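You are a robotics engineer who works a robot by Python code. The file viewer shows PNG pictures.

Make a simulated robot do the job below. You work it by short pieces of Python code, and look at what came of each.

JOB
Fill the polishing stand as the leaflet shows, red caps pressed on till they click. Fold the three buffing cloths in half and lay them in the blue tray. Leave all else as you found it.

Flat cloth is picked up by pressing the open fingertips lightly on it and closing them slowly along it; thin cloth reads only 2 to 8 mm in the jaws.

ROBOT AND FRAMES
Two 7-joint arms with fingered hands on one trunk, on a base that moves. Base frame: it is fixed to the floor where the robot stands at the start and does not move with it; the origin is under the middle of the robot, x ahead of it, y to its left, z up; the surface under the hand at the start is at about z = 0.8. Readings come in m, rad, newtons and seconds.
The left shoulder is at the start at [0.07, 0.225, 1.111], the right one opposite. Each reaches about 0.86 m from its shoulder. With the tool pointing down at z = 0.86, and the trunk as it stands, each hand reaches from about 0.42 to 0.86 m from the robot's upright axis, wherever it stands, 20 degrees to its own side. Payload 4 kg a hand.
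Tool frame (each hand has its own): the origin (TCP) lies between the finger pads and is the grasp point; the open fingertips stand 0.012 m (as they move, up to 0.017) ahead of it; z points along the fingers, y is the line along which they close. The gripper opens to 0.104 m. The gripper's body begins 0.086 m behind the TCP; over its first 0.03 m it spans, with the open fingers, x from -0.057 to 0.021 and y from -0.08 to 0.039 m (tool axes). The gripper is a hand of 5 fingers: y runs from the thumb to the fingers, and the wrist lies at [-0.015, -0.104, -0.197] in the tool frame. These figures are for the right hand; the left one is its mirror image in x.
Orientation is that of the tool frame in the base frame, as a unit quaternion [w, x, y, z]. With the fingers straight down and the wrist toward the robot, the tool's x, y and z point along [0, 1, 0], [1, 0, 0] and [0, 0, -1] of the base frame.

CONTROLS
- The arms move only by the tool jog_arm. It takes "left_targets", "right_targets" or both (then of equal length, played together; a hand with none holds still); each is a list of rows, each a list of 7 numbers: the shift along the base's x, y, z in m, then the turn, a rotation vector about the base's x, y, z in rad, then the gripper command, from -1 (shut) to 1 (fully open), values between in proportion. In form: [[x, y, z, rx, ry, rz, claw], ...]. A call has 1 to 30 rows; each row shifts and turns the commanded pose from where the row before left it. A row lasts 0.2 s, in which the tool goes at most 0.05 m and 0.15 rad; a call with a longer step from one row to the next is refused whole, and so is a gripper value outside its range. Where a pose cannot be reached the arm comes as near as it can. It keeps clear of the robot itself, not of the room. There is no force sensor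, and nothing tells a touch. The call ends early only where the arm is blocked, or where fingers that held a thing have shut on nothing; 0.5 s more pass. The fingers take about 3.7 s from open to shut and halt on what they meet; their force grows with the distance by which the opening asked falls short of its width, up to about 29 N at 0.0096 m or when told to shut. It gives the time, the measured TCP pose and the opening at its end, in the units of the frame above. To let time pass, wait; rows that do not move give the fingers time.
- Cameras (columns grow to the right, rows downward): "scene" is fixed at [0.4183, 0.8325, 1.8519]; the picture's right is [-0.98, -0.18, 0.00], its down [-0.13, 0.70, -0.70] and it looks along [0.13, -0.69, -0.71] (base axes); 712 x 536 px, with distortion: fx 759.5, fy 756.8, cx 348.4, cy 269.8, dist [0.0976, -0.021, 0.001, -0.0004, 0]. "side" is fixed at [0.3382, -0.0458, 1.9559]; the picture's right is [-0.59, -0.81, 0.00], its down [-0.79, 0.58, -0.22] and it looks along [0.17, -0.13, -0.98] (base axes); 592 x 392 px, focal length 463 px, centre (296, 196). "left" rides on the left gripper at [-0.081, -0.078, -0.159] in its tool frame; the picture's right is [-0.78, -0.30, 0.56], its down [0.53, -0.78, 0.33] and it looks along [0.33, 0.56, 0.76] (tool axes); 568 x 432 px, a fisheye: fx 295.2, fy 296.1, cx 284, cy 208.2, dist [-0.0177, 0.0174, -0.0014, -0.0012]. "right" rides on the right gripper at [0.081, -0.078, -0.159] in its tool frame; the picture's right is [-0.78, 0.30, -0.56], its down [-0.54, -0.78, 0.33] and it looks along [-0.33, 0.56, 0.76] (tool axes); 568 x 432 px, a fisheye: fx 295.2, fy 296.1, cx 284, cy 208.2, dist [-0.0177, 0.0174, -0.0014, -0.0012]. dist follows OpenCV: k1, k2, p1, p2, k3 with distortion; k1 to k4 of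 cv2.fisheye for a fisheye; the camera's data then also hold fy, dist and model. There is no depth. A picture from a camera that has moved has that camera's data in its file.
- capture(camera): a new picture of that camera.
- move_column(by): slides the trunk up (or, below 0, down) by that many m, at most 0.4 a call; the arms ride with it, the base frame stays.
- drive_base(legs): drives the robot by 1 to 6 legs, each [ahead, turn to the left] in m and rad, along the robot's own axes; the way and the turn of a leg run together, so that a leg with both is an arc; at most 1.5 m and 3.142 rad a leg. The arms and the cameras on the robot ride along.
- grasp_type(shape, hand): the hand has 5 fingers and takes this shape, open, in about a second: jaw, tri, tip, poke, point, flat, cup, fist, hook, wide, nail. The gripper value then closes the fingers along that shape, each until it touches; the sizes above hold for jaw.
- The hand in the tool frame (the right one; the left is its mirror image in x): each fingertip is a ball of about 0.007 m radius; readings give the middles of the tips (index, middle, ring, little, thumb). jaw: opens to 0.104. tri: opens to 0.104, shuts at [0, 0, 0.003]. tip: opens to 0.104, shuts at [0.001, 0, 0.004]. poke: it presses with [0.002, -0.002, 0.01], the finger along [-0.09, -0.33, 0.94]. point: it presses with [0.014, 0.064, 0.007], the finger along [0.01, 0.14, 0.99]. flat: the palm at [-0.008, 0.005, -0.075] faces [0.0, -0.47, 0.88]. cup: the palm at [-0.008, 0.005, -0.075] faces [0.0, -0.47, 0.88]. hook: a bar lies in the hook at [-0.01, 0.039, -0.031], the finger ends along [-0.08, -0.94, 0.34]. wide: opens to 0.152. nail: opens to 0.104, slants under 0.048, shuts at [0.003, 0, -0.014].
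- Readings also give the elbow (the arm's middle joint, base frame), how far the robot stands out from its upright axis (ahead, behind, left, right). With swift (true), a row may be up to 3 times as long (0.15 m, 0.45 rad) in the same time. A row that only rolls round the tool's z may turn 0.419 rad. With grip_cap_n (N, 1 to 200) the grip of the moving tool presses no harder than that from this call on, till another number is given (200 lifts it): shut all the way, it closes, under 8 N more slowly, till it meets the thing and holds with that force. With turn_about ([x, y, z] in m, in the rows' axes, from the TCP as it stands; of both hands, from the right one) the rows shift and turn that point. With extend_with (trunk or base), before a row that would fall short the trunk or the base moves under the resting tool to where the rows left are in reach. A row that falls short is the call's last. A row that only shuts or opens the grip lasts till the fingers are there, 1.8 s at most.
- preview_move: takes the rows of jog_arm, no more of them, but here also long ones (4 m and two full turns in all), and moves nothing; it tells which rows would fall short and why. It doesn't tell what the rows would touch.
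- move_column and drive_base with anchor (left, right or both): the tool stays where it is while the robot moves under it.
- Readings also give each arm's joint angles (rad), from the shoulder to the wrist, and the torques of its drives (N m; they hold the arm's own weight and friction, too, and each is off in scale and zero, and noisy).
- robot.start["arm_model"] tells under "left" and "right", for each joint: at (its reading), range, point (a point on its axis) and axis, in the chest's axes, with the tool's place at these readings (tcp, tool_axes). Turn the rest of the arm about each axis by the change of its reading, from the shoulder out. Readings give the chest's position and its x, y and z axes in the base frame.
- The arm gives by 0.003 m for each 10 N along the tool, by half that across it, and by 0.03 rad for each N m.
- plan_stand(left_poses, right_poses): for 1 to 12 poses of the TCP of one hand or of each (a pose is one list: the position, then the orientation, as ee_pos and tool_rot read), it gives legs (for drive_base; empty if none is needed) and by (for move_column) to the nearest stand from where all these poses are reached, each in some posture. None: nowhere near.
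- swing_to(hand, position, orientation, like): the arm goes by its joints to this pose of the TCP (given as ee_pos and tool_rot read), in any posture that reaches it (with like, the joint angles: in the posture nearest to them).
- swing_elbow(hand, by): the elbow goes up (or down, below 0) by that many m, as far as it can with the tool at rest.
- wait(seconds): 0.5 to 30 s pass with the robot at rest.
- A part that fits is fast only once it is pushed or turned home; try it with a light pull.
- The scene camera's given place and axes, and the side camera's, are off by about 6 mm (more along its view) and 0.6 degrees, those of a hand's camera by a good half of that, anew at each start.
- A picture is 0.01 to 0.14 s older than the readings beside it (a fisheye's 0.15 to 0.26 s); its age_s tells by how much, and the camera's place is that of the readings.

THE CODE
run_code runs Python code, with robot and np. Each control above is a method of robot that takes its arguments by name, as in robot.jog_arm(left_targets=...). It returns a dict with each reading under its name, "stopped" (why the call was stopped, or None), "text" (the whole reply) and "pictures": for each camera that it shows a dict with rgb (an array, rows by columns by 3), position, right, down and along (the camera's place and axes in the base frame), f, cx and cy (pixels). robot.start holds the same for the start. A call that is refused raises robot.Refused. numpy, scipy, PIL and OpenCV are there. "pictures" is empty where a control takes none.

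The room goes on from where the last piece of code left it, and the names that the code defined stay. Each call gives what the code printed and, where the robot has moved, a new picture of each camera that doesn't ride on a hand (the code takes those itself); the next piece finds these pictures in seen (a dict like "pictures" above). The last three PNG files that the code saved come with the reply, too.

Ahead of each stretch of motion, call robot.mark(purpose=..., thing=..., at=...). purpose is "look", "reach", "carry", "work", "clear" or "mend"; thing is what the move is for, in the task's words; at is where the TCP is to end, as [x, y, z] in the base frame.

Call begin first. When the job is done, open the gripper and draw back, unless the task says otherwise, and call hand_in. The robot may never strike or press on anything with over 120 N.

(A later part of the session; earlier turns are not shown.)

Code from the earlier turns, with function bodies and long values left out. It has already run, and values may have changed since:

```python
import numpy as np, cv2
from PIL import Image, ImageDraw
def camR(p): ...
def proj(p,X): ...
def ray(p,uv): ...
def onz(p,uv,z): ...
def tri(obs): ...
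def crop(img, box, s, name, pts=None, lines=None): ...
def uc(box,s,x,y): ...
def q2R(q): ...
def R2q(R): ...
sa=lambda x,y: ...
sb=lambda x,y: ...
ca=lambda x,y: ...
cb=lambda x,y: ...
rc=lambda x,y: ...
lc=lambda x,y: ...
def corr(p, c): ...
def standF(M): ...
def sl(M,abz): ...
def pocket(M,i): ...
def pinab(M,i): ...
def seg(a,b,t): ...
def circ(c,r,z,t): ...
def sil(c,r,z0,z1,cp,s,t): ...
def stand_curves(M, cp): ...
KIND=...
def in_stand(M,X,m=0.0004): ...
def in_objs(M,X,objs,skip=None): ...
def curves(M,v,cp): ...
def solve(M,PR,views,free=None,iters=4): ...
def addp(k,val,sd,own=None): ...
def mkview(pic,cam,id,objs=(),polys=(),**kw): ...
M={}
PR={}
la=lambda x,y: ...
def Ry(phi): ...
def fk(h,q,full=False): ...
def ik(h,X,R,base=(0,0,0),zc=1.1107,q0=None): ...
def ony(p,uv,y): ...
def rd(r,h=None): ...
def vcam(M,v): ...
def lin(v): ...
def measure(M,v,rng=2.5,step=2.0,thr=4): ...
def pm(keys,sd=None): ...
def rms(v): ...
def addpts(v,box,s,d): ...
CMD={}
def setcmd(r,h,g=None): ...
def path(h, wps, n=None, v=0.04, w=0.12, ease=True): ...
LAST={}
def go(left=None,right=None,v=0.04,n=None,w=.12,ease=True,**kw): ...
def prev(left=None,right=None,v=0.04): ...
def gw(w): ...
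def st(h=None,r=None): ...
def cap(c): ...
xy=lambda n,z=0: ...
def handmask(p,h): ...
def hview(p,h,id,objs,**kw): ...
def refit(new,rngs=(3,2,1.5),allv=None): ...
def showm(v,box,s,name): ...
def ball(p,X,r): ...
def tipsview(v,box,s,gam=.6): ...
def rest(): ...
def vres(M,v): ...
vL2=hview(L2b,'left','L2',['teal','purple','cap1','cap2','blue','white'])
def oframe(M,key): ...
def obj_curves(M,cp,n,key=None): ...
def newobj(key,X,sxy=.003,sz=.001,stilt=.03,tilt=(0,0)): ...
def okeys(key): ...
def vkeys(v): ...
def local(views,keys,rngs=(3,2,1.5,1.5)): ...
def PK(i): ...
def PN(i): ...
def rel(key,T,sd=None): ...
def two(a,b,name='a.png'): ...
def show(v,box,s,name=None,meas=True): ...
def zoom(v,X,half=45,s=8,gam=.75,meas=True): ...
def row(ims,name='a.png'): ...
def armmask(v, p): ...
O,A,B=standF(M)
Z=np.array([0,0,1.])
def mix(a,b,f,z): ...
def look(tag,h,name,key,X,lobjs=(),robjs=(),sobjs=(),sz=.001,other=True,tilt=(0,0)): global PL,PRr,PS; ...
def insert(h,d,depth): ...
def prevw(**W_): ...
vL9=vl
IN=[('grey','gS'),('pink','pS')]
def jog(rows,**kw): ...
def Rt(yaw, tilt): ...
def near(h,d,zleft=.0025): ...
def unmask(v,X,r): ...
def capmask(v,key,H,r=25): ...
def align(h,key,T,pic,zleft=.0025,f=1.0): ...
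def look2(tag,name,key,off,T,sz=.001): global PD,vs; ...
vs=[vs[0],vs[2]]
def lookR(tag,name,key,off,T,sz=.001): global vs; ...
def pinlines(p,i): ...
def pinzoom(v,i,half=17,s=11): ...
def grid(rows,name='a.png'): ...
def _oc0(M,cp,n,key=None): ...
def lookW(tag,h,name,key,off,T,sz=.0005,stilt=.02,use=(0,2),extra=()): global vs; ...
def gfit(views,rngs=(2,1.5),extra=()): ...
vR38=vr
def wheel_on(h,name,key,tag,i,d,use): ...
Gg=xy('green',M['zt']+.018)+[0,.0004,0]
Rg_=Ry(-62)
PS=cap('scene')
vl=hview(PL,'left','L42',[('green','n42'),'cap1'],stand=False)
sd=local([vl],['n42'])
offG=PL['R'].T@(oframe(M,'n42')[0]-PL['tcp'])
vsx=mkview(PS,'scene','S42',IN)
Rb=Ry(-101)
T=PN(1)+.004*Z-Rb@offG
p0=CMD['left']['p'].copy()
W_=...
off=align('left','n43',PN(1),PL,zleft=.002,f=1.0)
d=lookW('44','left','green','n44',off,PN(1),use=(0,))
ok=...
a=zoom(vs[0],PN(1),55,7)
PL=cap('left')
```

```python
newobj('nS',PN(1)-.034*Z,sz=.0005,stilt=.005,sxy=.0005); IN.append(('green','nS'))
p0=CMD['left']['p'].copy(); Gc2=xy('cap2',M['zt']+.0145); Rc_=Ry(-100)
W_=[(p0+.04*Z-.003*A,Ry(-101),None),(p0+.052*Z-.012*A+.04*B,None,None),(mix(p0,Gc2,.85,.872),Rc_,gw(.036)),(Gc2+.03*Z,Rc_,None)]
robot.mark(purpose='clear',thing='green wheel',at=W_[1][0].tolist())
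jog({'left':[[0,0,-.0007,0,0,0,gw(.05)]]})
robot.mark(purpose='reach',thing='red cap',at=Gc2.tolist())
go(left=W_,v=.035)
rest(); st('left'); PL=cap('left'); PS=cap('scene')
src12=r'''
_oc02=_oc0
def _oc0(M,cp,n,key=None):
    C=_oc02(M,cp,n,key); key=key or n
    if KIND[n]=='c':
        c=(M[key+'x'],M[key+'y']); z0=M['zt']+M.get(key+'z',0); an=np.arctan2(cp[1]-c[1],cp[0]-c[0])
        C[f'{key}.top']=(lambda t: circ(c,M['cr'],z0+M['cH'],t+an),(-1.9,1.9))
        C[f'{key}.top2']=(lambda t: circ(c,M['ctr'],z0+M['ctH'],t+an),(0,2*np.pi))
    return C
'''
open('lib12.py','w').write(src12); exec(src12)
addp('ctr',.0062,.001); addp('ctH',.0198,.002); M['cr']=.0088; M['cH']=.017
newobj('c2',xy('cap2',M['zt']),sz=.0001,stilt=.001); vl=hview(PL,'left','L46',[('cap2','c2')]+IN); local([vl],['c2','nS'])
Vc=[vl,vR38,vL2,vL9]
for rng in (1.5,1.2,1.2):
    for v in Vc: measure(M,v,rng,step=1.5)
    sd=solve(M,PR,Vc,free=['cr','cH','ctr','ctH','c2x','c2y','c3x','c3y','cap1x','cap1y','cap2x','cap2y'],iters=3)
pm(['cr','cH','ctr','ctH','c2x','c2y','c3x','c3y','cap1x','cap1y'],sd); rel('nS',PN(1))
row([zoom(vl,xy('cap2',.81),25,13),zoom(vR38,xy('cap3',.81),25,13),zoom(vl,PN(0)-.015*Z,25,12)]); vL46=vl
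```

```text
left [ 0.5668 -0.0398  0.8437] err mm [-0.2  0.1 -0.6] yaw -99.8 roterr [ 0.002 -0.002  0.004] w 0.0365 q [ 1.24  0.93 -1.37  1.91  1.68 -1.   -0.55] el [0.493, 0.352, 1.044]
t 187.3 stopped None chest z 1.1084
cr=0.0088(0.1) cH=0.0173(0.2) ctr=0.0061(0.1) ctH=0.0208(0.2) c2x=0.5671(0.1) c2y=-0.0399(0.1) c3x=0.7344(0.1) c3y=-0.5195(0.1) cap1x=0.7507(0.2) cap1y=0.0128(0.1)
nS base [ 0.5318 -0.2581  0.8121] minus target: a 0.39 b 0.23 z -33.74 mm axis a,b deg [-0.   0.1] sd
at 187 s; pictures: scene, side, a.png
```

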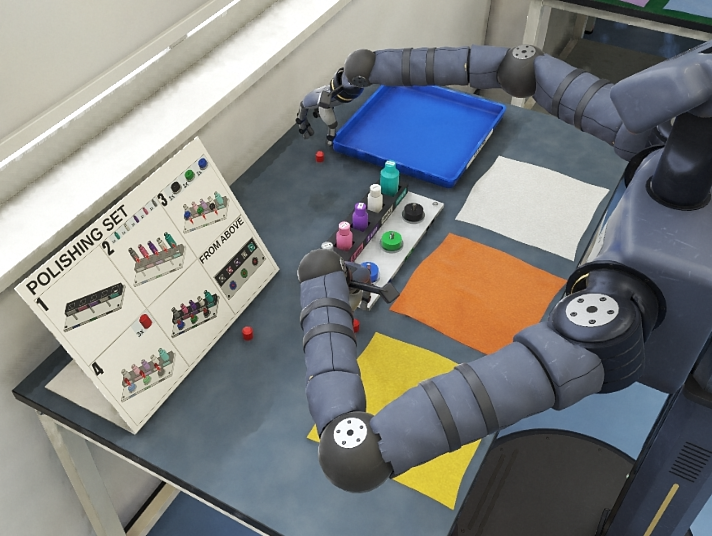

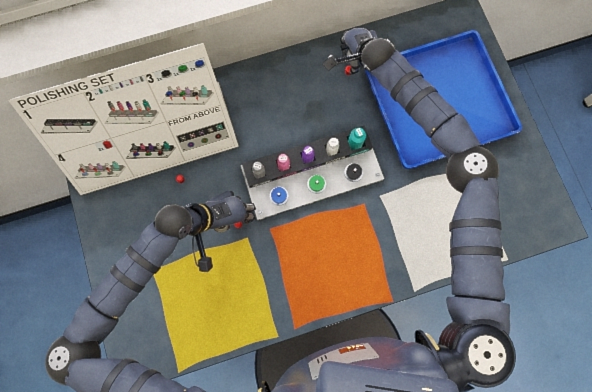

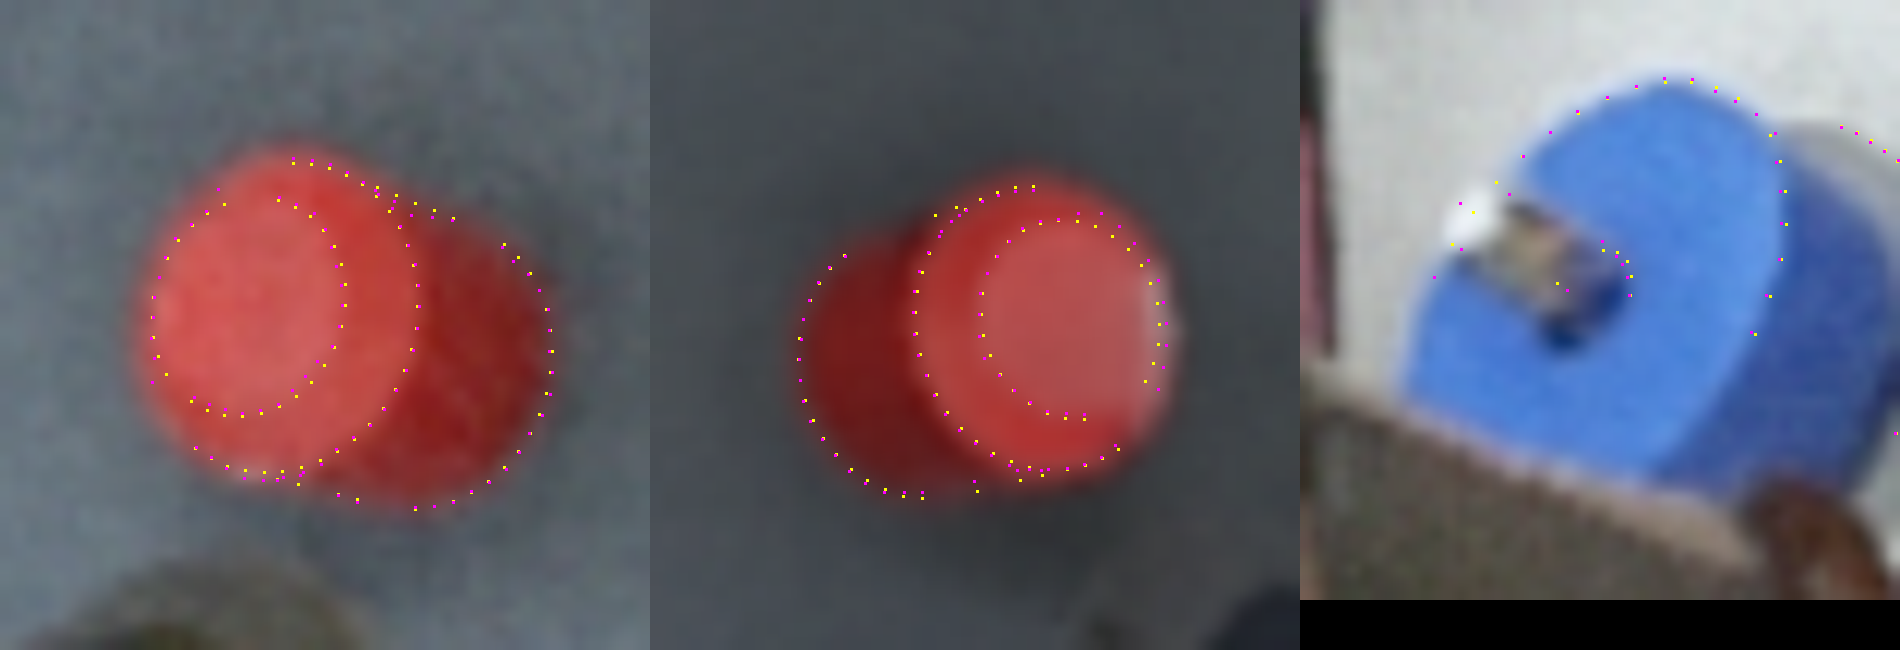

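```python
Gc2=oframe(M,'c2')[0]*[1,1,0]+(M['zt']+.0148)*Z
go(left=[(Gc2,None,gw(.028))],v=.015)
jog({'left':[[0,0,0,0,0,0,-1]]},grip_cap_n=7)
rest(); st('left'); PL=cap('left'); print(PL['tips'][[0,1,4]]); PC0=PL
newobj('c47',oframe(M,'c2')[0],sz=.0003,stilt=.02); vl=hview(PL,'left','L47',[('cap2','c47')]+IN); unmask(vl,Gc2+.003*Z,13)
sd=local([vl],['c47']); rel('c47',oframe(M,'c2')[0],sd); offC=PL['R'].T@(oframe(M,'c47')[0]-PL['tcp']); print(offC)
row([zoom(vl,Gc2,35,12)])
```

```text
left [ 0.5669 -0.0404  0.8141] err mm [-0.2 -0.5 -0.5] yaw -99.8 roterr [ 0.002 -0.002  0.004] w 0.0108 q [ 1.19  0.92 -1.39  1.89  1.65 -0.96 -0.58] el [0.491, 0.35, 1.031]
t 190.4 stopped None chest z 1.1084
[[-0.0089  0.011   0.0038]
 [ 0.0086  0.0115  0.005 ]
 [-0.0004 -0.0138  0.0028]]
c47 base [ 0.5678 -0.0406  0.7998] minus target: a 0.84 b -0.47 z 0.01 mm axis a,b deg [-0. -1.] sd [np.float64(0.25), np.float64(0.37), np.float64(0.29), np.float64(14.86), np.float64(10.72)]
[0.0009 0.0001 0.0143]
at 190 s; pictures: scene, side, a.png
```

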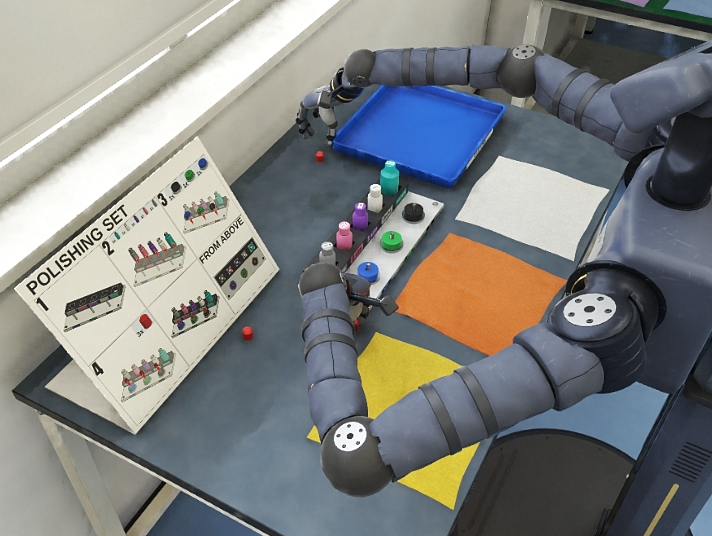

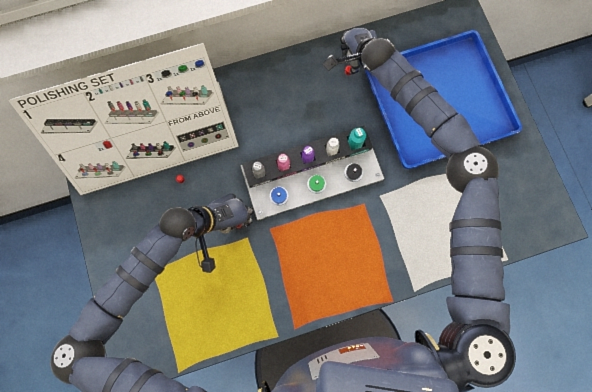

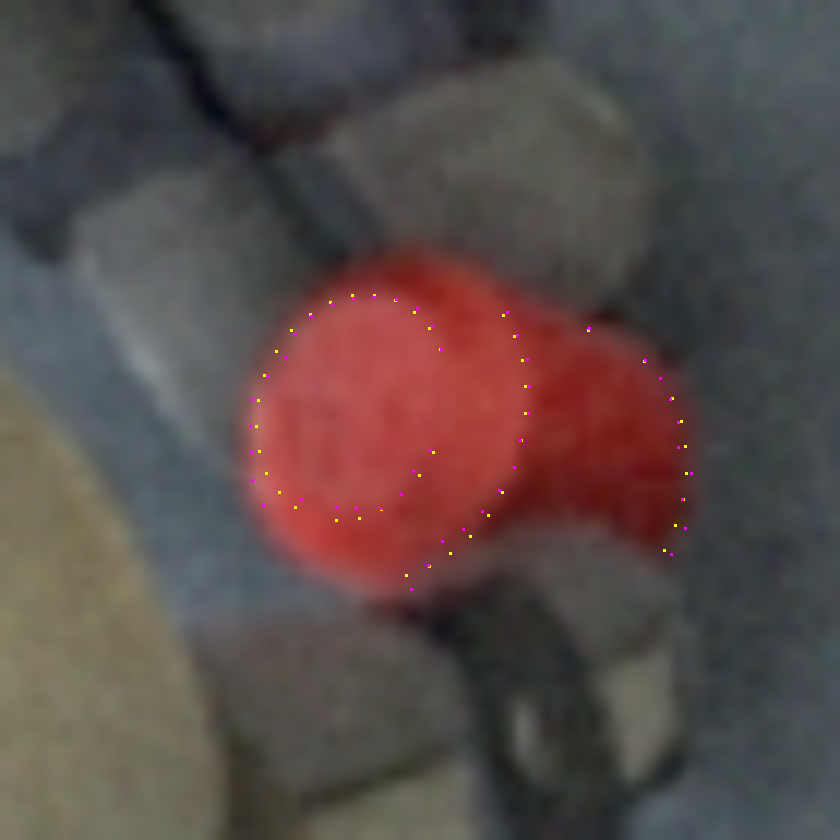

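```python
T=PN(0)+.003*Z-.0004*B-Rc_@offC; p0=CMD['left']['p'].copy()
robot.mark(purpose='carry',thing='red cap',at=(T-.016*Z).tolist())
go(left=[(p0+.025*Z,None,None),(mix(p0,T,.35,.868),None,None),(mix(p0,T,.92,T[2]+.005),None,None),(T,None,None)],v=.02)
d=lookW('48','left','cap2','c48',Rc_@offC,PN(0),use=(0,),stilt=.04); print('in hand',PL['R'].T@(oframe(M,'c48')[0]-PL['tcp']),offC,PL['tips'][[0,1,4]])
def capzoom(v,key,i,half=30,s=13):
    p=vcam(M,v); t=np.linspace(0,2*np.pi,30); P_=PN(i); im=zoom(v,P_,half,s); box,s=v['box']; dr=ImageDraw.Draw(im); zt_=M['zt']+M['hp']+M['wH']
    T_=lambda q:((q[0]+.5-box[0])*s,(q[1]+.5-box[1])*s)
    for L_ in [circ(P_,.004,zt_,t)]+[sil(P_,.004,zt_,P_[2],p['position'],sg,np.linspace(0,.5,3)) for sg in(-1,1)]: dr.line([T_(q) for q in proj(p,L_)],fill=(0,255,255))
    return im
row([capzoom(vs[0],'c48',0),crop(((PL['rgb']/255.)**.75*255).astype(np.uint8),vs[0]['box'][0],13,None)])
```

```text
left [ 0.5611 -0.1645  0.8624] err mm [-0.5 -0.9 -0.7] yaw -99.8 roterr [ 0.002 -0.002  0.004] w 0.0086 q [ 1.33  0.57 -1.4   1.73  1.57 -1.03 -0.34] el [0.538, 0.241, 1.042]
t 193.3 stopped None chest z 1.108
L48_0=0.0004 L48_1=0.0009 L48_2=-0.0003 L48_3=0.0018 L48_4=-0.0027 L48_5=-0.0010
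c48 base [ 0.5617 -0.1644  0.8485] minus target: a -0.58 b -1.18 z 2.66 mm axis a,b deg [0.8 0.4] sd [np.float64(0.23), np.float64(0.36), np.float64(0.47), np.float64(14.45), np.float64(10.77)]
in hand [ 0.0005 -0.0002  0.0139] [0.0009 0.0001 0.0143] [[-0.0089  0.011   0.0038]
 [ 0.0086  0.0115  0.005 ]
 [ 0.0002 -0.0143  0.0036]]
at 193 s; pictures: scene, side, a.png
```

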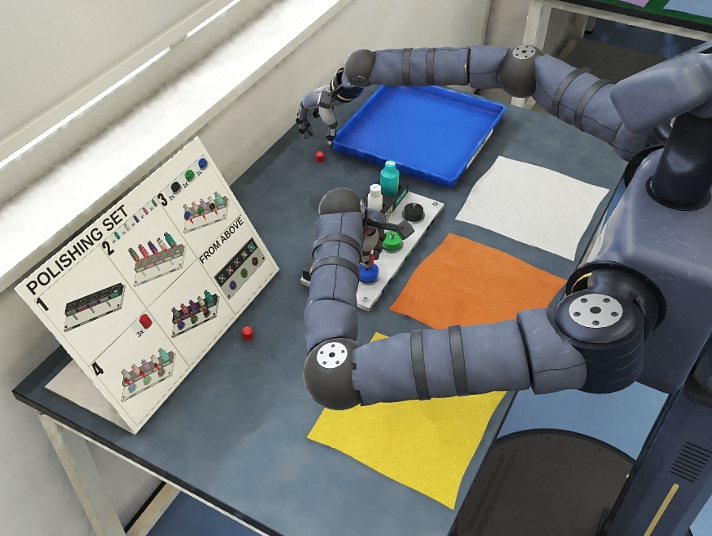

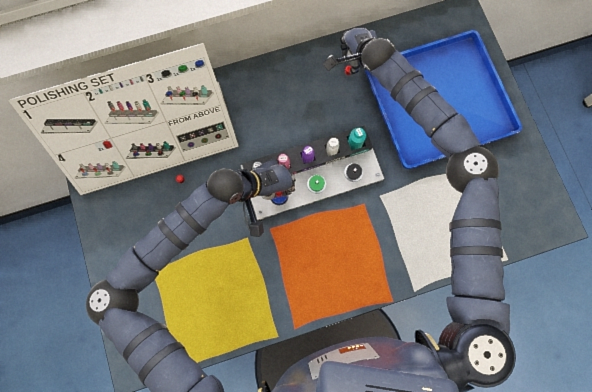

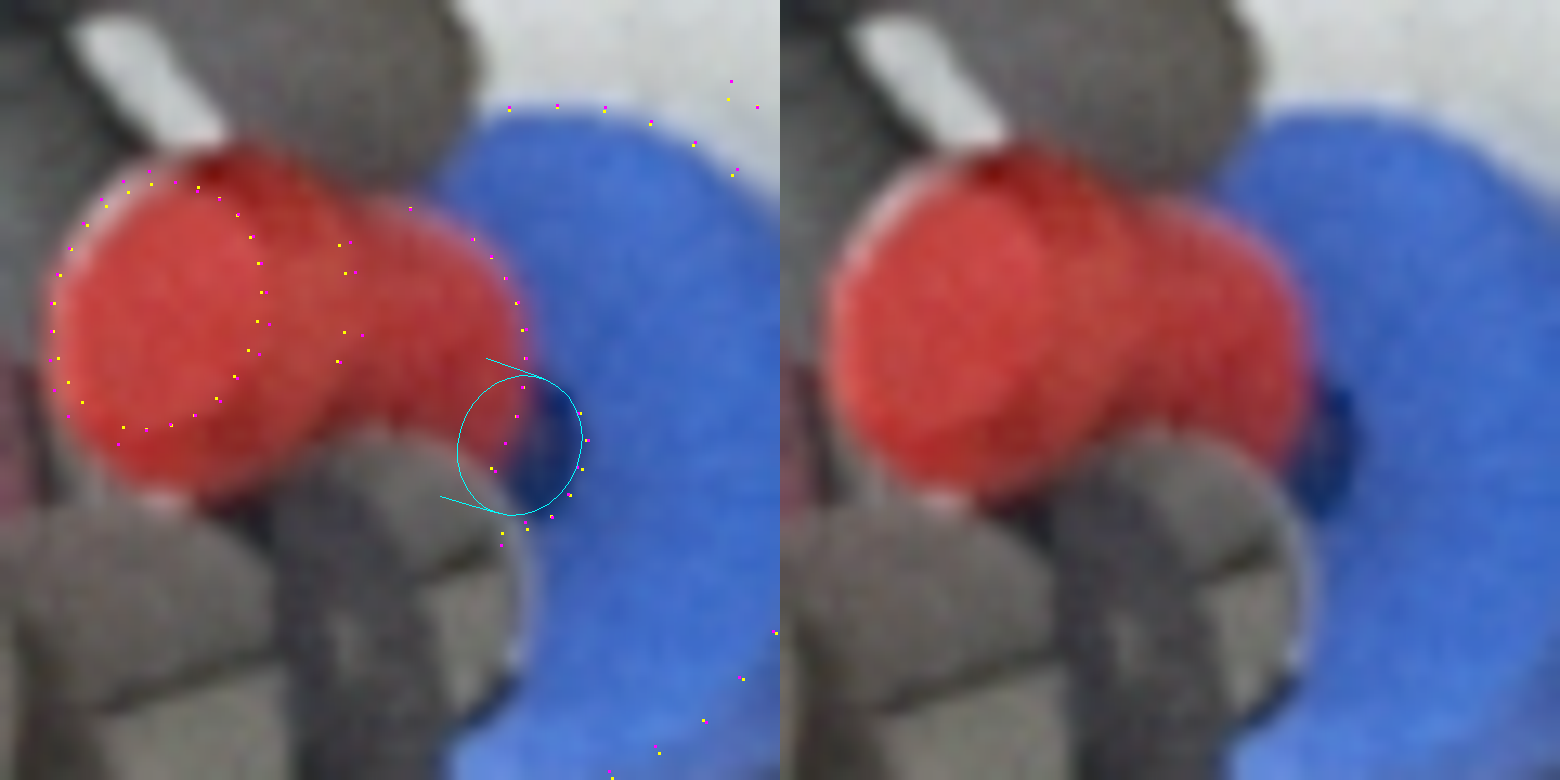

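```python
off=oframe(M,'c48')[0]-PL['tcp']; p0=CMD['left']['p'].copy(); c=-d*[1,1,0]-.0003*B
go(left=[(p0+c-(d[2]-.001)*Z,None,None),(p0+c-(d[2]+.006)*Z,None,None)],v=.0025)
d=lookW('49','left','cap2','c49',off,PN(0),use=(0,),stilt=.04,sz=.002); print('in hand',oframe(M,'c49')[0]-PL['tcp'],off,PL['tips'][[0,1,4]],LAST['left_joint torques'])
row([capzoom(vs[0],'c49',0),zoom(mkview(PS,'scene','S49',[]),PN(0),25,14)])
```

```text
left [ 0.5623 -0.1635  0.854 ] err mm [-0.2 -0.6 -0.4] yaw -99.8 roterr [ 0.002 -0.     0.004] w 0.0078 q [ 1.31  0.57 -1.4   1.72  1.56 -1.02 -0.35] el [0.537, 0.241, 1.037]
t 194.9 stopped None chest z 1.108
L49_0=0.0006 L49_1=0.0008 L49_2=-0.0004 L49_3=0.0012 L49_4=-0.0029 L49_5=-0.0011
c49 base [ 0.562  -0.162   0.8426] minus target: a -1.03 b 1.19 z -3.20 mm axis a,b deg [-0.3  0.5] sd [np.float64(0.39), np.float64(0.63), np.float64(1.11), np.float64(14.08), np.float64(11.51)]
in hand [-0.0003  0.0015 -0.0114] [ 0.0006  0.0001 -0.0139] [[-0.0089  0.011   0.0038]
 [ 0.0086  0.0115  0.005 ]
 [ 0.0002 -0.0143  0.0036]] [11.93, -0.6, 6.39, 2.25, 0.48, 1.09, -0.16]
at 195 s; pictures: scene, side, a.png
```

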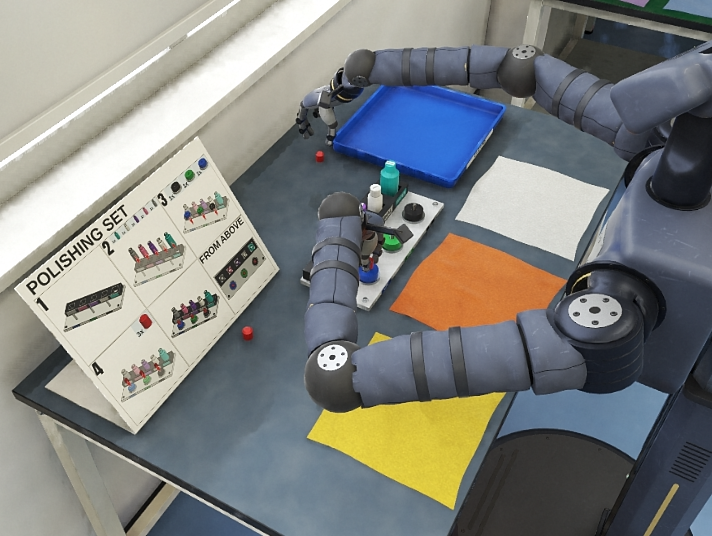

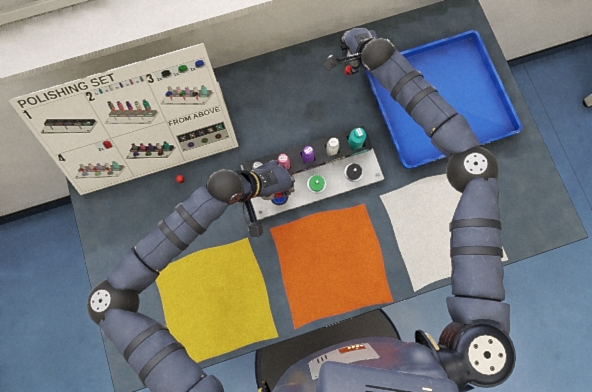

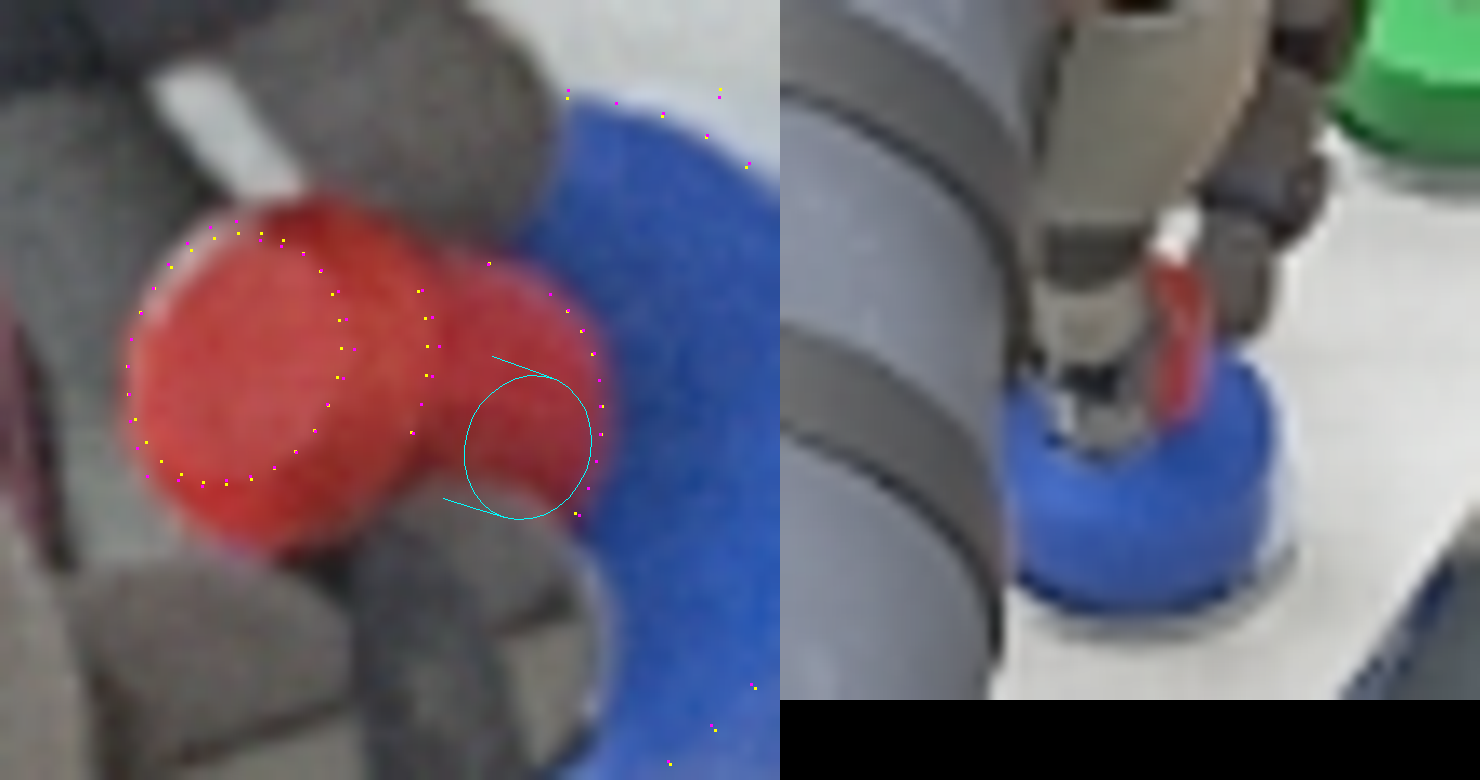

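```python
def redc(p,box=(240,225,330,300)):
    im=p['rgb'][box[1]:box[3],box[0]:box[2]].astype(float); m=np.clip((im[...,0]-np.maximum(im[...,1],im[...,2])-20)/20,0,1)
    ys,xs=np.mgrid[:m.shape[0],:m.shape[1]]; return np.round([(xs*m).sum()/m.sum()+box[0],(ys*m).sum()/m.sum()+box[1],m.sum()],2)
PC2=PL; print(redc(PC0),redc(PC2))
row([crop(((p['rgb']/255.)**.75*255).astype(np.uint8),(250,230,320,295),10,None) for p in (PC0,PC2)])
```

```text
[292.07 262.95 788.05] [289.13 262.98 841.55]
at 195 s; pictures: a.png
```

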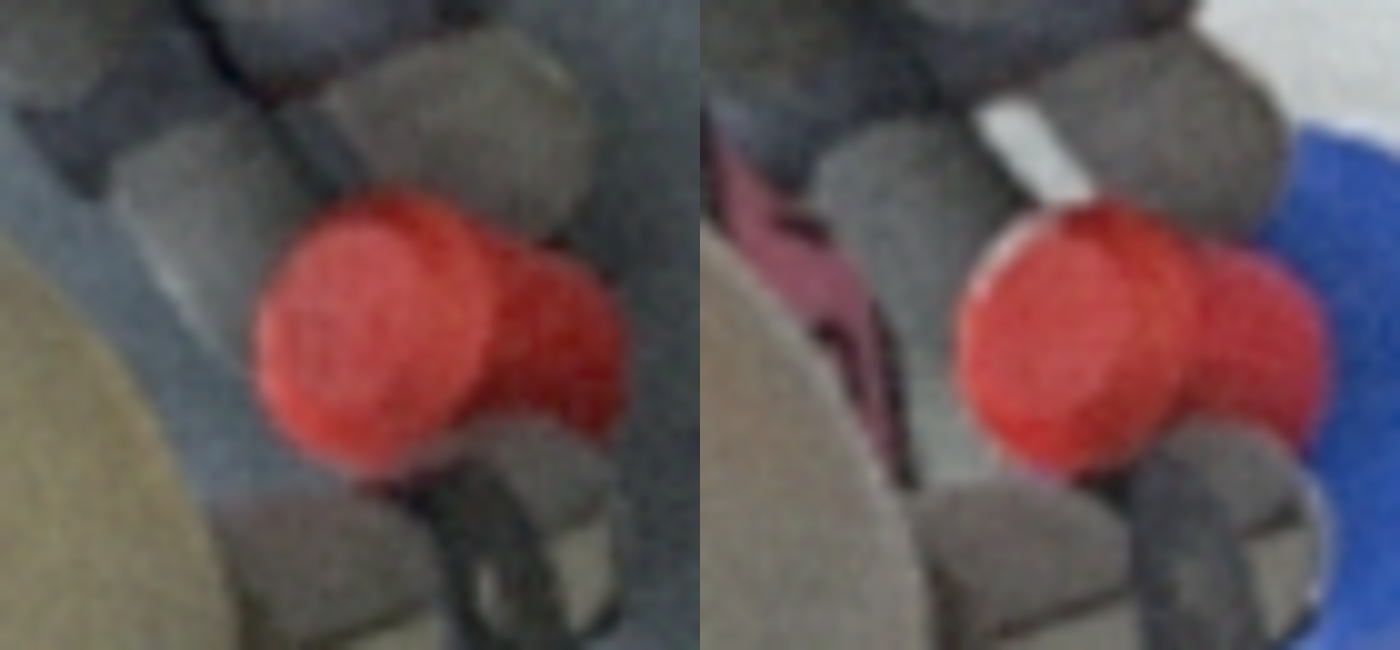

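```python
robot.mark(purpose='work',thing='red cap',at=(CMD['left']['p']-.010*Z).tolist())
jog({'left':[[0,0,0,0,0,0,-1]]+[[0,0,-.002,0,0,0,-1]]*4},grip_cap_n=22); rest(); st('left'); print(LAST['left_joint torques'],np.array(LAST['left_fingertips'])[[0,1,4]])
PC3=cap('left')
row([crop(((p['rgb']/255.)**.75*255).astype(np.uint8),(250,230,320,295),10,None) for p in (PC2,PC3)])
```

```text
left [ 0.563  -0.1636  0.8483] err mm [ 0.5 -0.7  1.9] yaw -99.8 roterr [-0.001 -0.006  0.004] w 0.0054 q [ 1.32  0.58 -1.43  1.72  1.57 -0.99 -0.35] el [0.537, 0.242, 1.039]
t 196.9 stopped None chest z 1.1064
[10.3, -1.63, 4.86, 2.6, 0.9, 0.34, -0.14] [[-0.0096  0.0101  0.004 ]
 [ 0.0077  0.0098  0.0054]
 [-0.002  -0.0124  0.0031]]
at 197 s; pictures: scene, side, a.png
```

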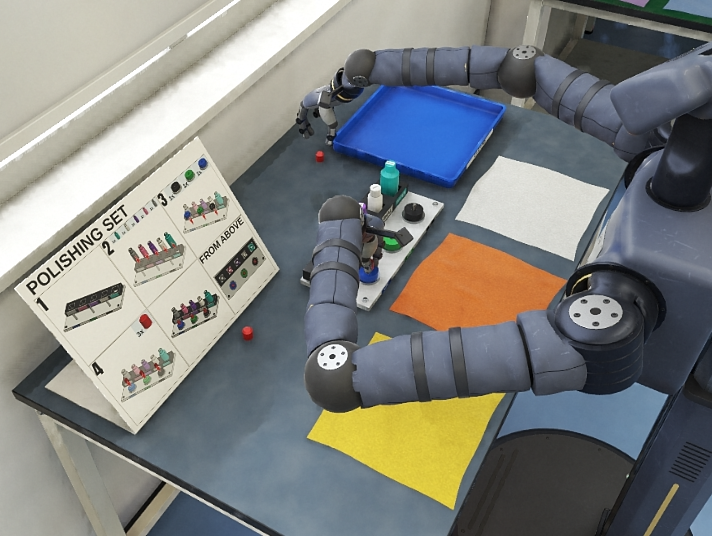

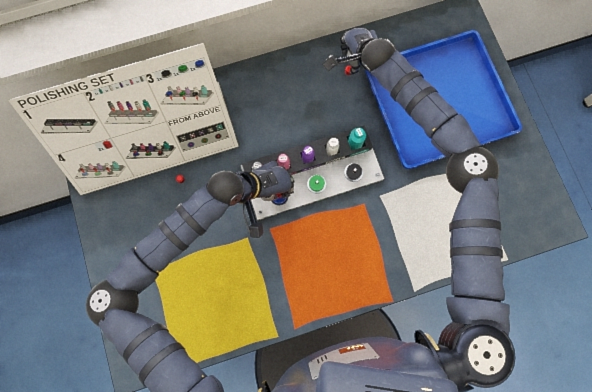

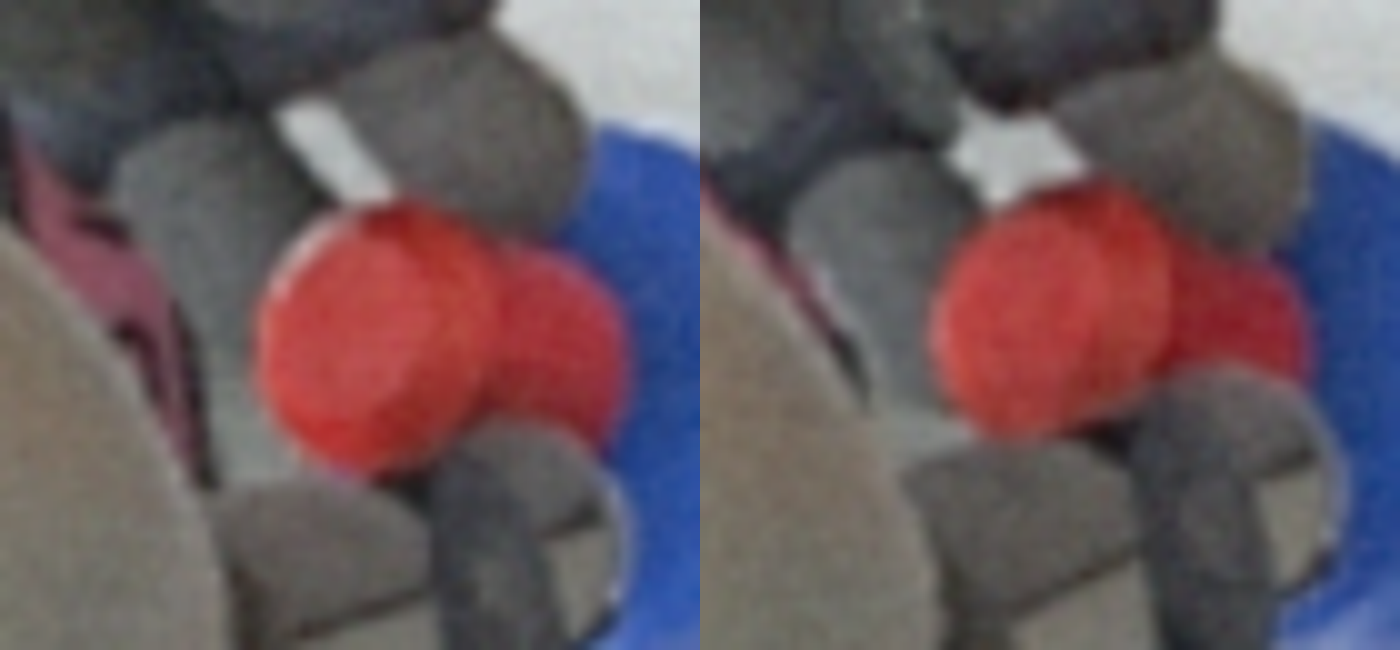

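```python
p0=CMD['left']['p'].copy(); Gc1=xy('cap1',M['zt']+.0150); R1_=Ry(-75)
robot.mark(purpose='clear',thing='red cap',at=(p0+.04*Z).tolist())
jog({'left':[[0,0,.002,0,0,0,-1],[0,0,0,0,0,0,gw(.032)]]},grip_cap_n=7)
W_=[(p0+.03*Z,None,None),(p0+.04*Z-.008*A+.05*B,None,None),(sl(M,[.0,.25,.88])[0],Ry(-88),None),(Gc1+.03*Z,R1_,None),(Gc1,None,gw(.028))]
robot.mark(purpose='reach',thing='red cap',at=Gc1.tolist())
go(left=W_,v=.032); st('left')
jog({'left':[[0,0,0,0,0,0,-1]]},grip_cap_n=7)
rest(); st('left'); PL=cap('left'); PS=cap('scene'); print(PL['tips'][[0,1,4]]); PC0=PL
newobj('c50',xy('cap1',M['zt']),sz=.0003,stilt=.02); newobj('cA',PN(0)-.009*Z,sz=.005,sxy=.0003,stilt=.01)
vl=hview(PL,'left','L50',[('cap1','c50'),('cap2','cA')]+IN); unmask(vl,Gc1+.003*Z,13); vsx=mkview(PS,'scene','S50',[('cap2','cA')]+IN); armmask(vsx,PL)
sd=local([vl,vsx],['c50','cA']); rel('c50',xy('cap1',M['zt']),sd); rel('cA',PN(0),sd); offC=PL['R'].T@(oframe(M,'c50')[0]-PL['tcp']); print(offC)
row([zoom(vl,Gc1,30,10),zoom(vl,PN(0),25,12),zoom(vsx,PN(0),25,12)])
```

```text
left [0.7504 0.0125 0.8137] err mm [-0.3 -0.3 -1.1] yaw -74.8 roterr [0.003 0.004 0.003] w 0.0305 q [ 1.23  0.83 -1.32  1.32  1.72 -0.97 -0.63] el [0.508, 0.323, 1.034]
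t 201.6 stopped None chest z 1.1079
left [0.7503 0.0126 0.8142] err mm [-0.4 -0.2 -0.6] yaw -74.8 roterr [0.006 0.003 0.003] w 0.0108 q [ 1.23  0.83 -1.32  1.32  1.72 -0.97 -0.63] el [0.507, 0.323, 1.034]
t 203.8 stopped None chest z 1.1079
[[-0.0091  0.0112  0.0041]
 [ 0.0081  0.0117  0.0035]
 [-0.0012 -0.0143  0.0031]]
c50 base [0.7506 0.0132 0.7998] minus target: a -0.21 b 0.40 z 0.06 mm axis a,b deg [0.8 0.7] sd [np.float64(0.4), np.float64(0.45), np.float64(0.3), np.float64(16.83), np.float64(12.95)]
cA base [ 0.5624 -0.1635  0.8352] minus target: a -0.15 b -0.07 z -10.65 mm axis a,b deg [-0.2 -0.1] sd [np.float64(0.22), np.float64(0.3), np.float64(0.56), np.float64(9.84), np.float64(9.42)]
[ 0.0005 -0.0004  0.0144]
at 204 s; pictures: scene, side, a.png
```

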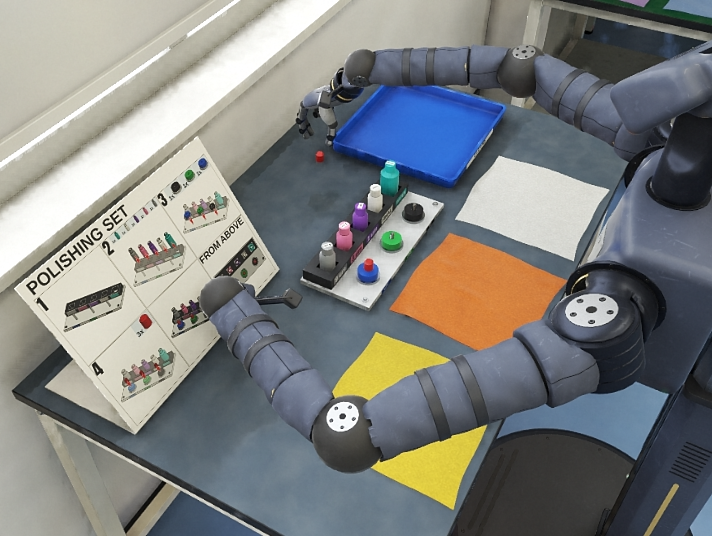

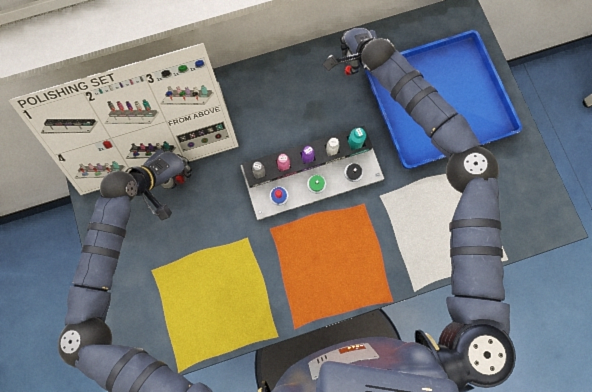

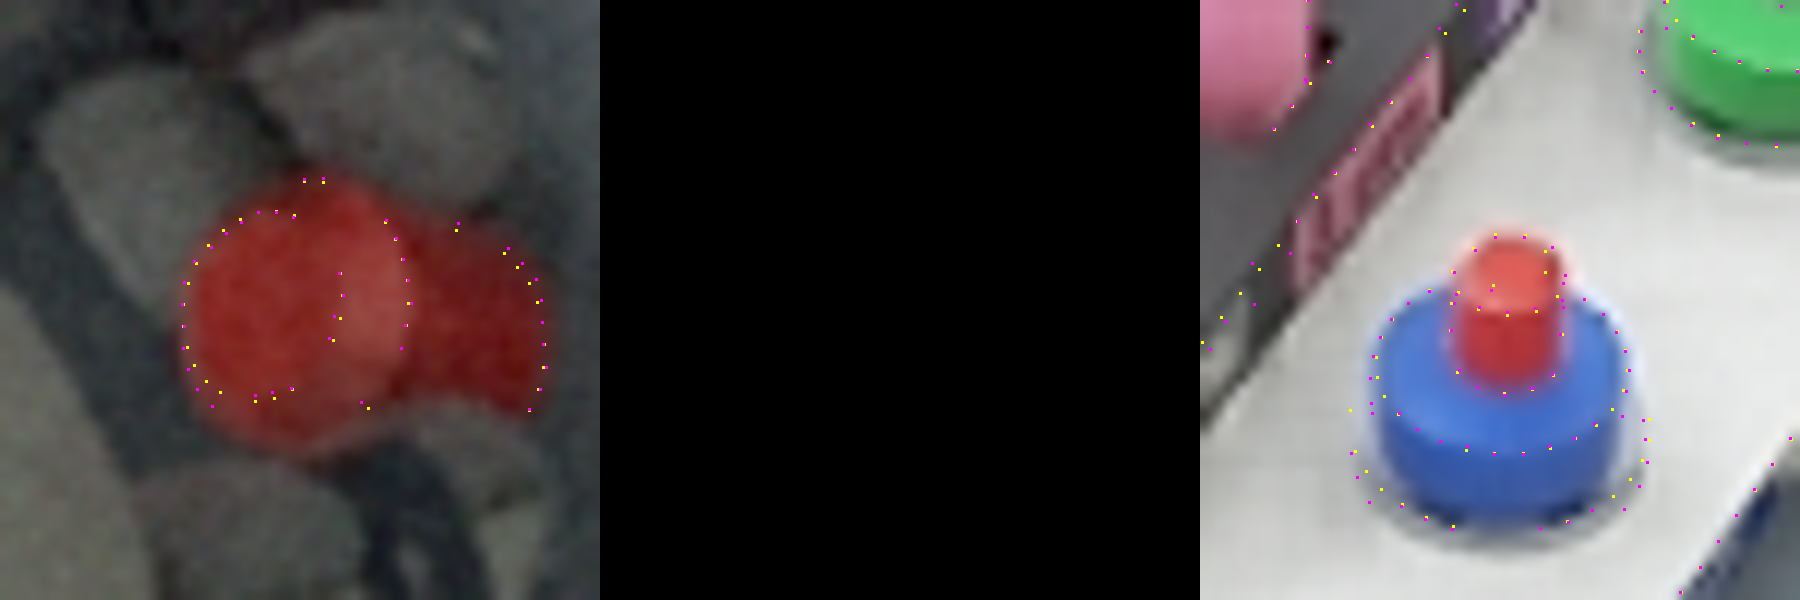

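```python
SA0=PS; IN.append(('cap2','cA'))
Rc_=Ry(-100); T=PN(1)+.003*Z-Rc_@offC+[.0004,.0006,.0005]; p0=CMD['left']['p'].copy()
robot.mark(purpose='carry',thing='red cap',at=(T-.013*Z).tolist())
go(left=[(p0+[-.003,-.002,.015],None,None),(sl(M,[-.035,.23,.862])[0],Ry(-92),None),(sl(M,[-.06,.12,.879])[0],Rc_,None),(sl(M,[-.047,.02,.874])[0],Rc_,None),(T,Rc_,None)],v=.021)
d=lookW('51','left','cap1','c51',Rc_@offC,PN(1),use=(0,),stilt=.04); print('in hand',PL['R'].T@(oframe(M,'c51')[0]-PL['tcp']),offC,PL['tips'][[0,1,4]]); PC1=PL
row([capzoom(vs[0],'c51',1,s=10)]+[crop(((p['rgb']/255.)**.75*255).astype(np.uint8),(250,230,320,295),9,None) for p in (PC0,PC1)])
```

```text
left [ 0.5308 -0.2586  0.863 ] err mm [-0.4 -0.6 -0.7] yaw -99.8 roterr [0.003 0.006 0.004] w 0.0108 q [ 1.36  0.3  -1.43  1.56  1.49 -1.01 -0.21] el [0.543, 0.151, 1.042]
t 209.4 stopped None chest z 1.1069
L51_0=0.0003 L51_1=0.0006 L51_2=-0.0003 L51_3=0.0003 L51_4=-0.0019 L51_5=0.0001
c51 base [ 0.5323 -0.2591  0.8489] minus target: a 1.21 b -0.48 z 3.05 mm axis a,b deg [-0.8  1. ] sd [np.float64(0.23), np.float64(0.39), np.float64(0.49), np.float64(14.51), np.float64(12.49)]
in hand [0.0017 0.0002 0.0141] [ 0.0005 -0.0004  0.0144] [[-0.0079  0.0107  0.0034]
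 [ 0.0083  0.0123  0.0029]
 [ 0.0003 -0.0137  0.0025]]
at 209 s; pictures: scene, side, a.png
```

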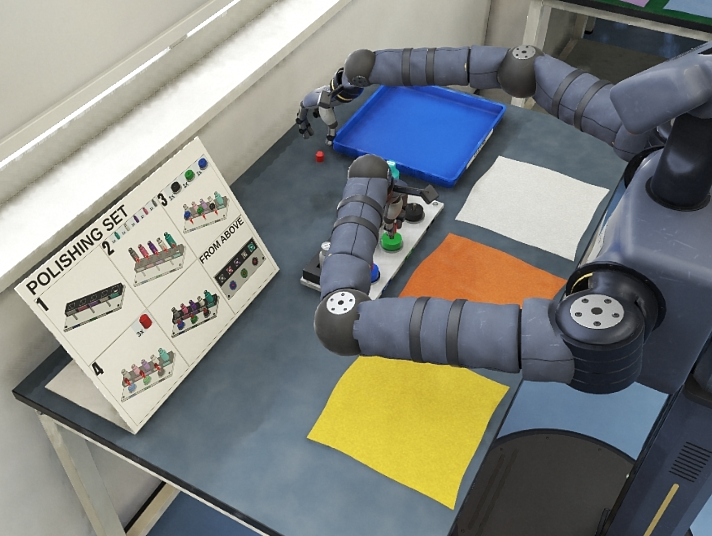

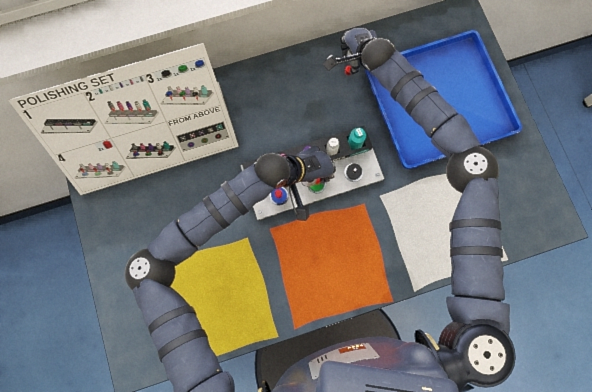

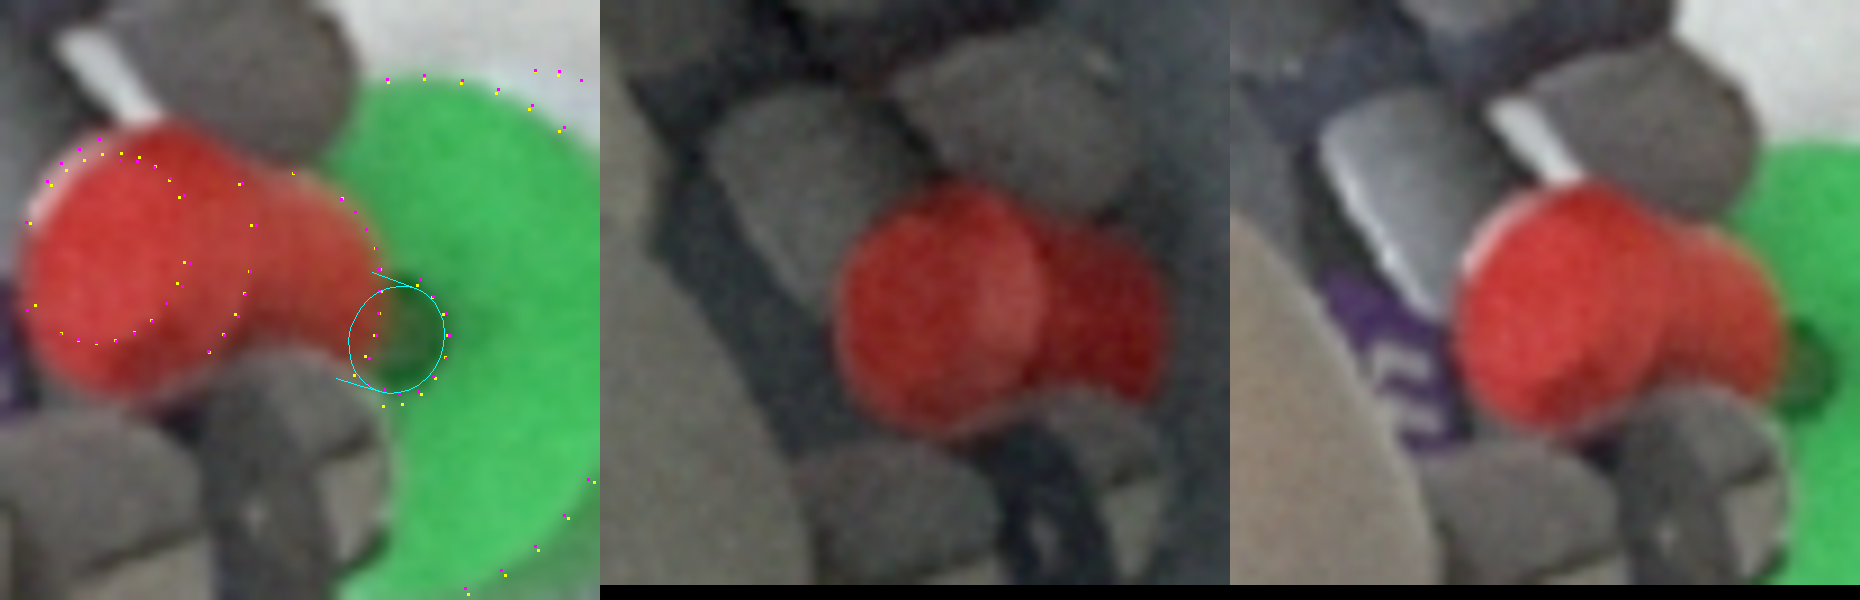

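```python
p0=CMD['left']['p'].copy(); c=-d*[1,1,0]-.0002*B
go(left=[(p0+c-(d[2]-.001)*Z,None,None),(p0+c-(d[2]+.0095)*Z,None,None)],v=.003)
rest(); st('left'); print(LAST['left_joint torques']); PC2=cap('left')
row([crop(((p['rgb']/255.)**.75*255).astype(np.uint8),(250,230,320,295),9,None) for p in (PC1,PC2)])
```

```text
left [ 0.5299 -0.2578  0.8504] err mm [-0.2 -0.4 -0.7] yaw -99.8 roterr [0.003 0.006 0.004] w 0.0113 q [ 1.34  0.3  -1.44  1.56  1.48 -0.99 -0.21] el [0.542, 0.152, 1.035]
t 211.3 stopped None chest z 1.1069
[12.51, -1.46, 5.93, 2.34, 0.37, 0.75, -0.15]
at 211 s; pictures: scene, side, a.png
```

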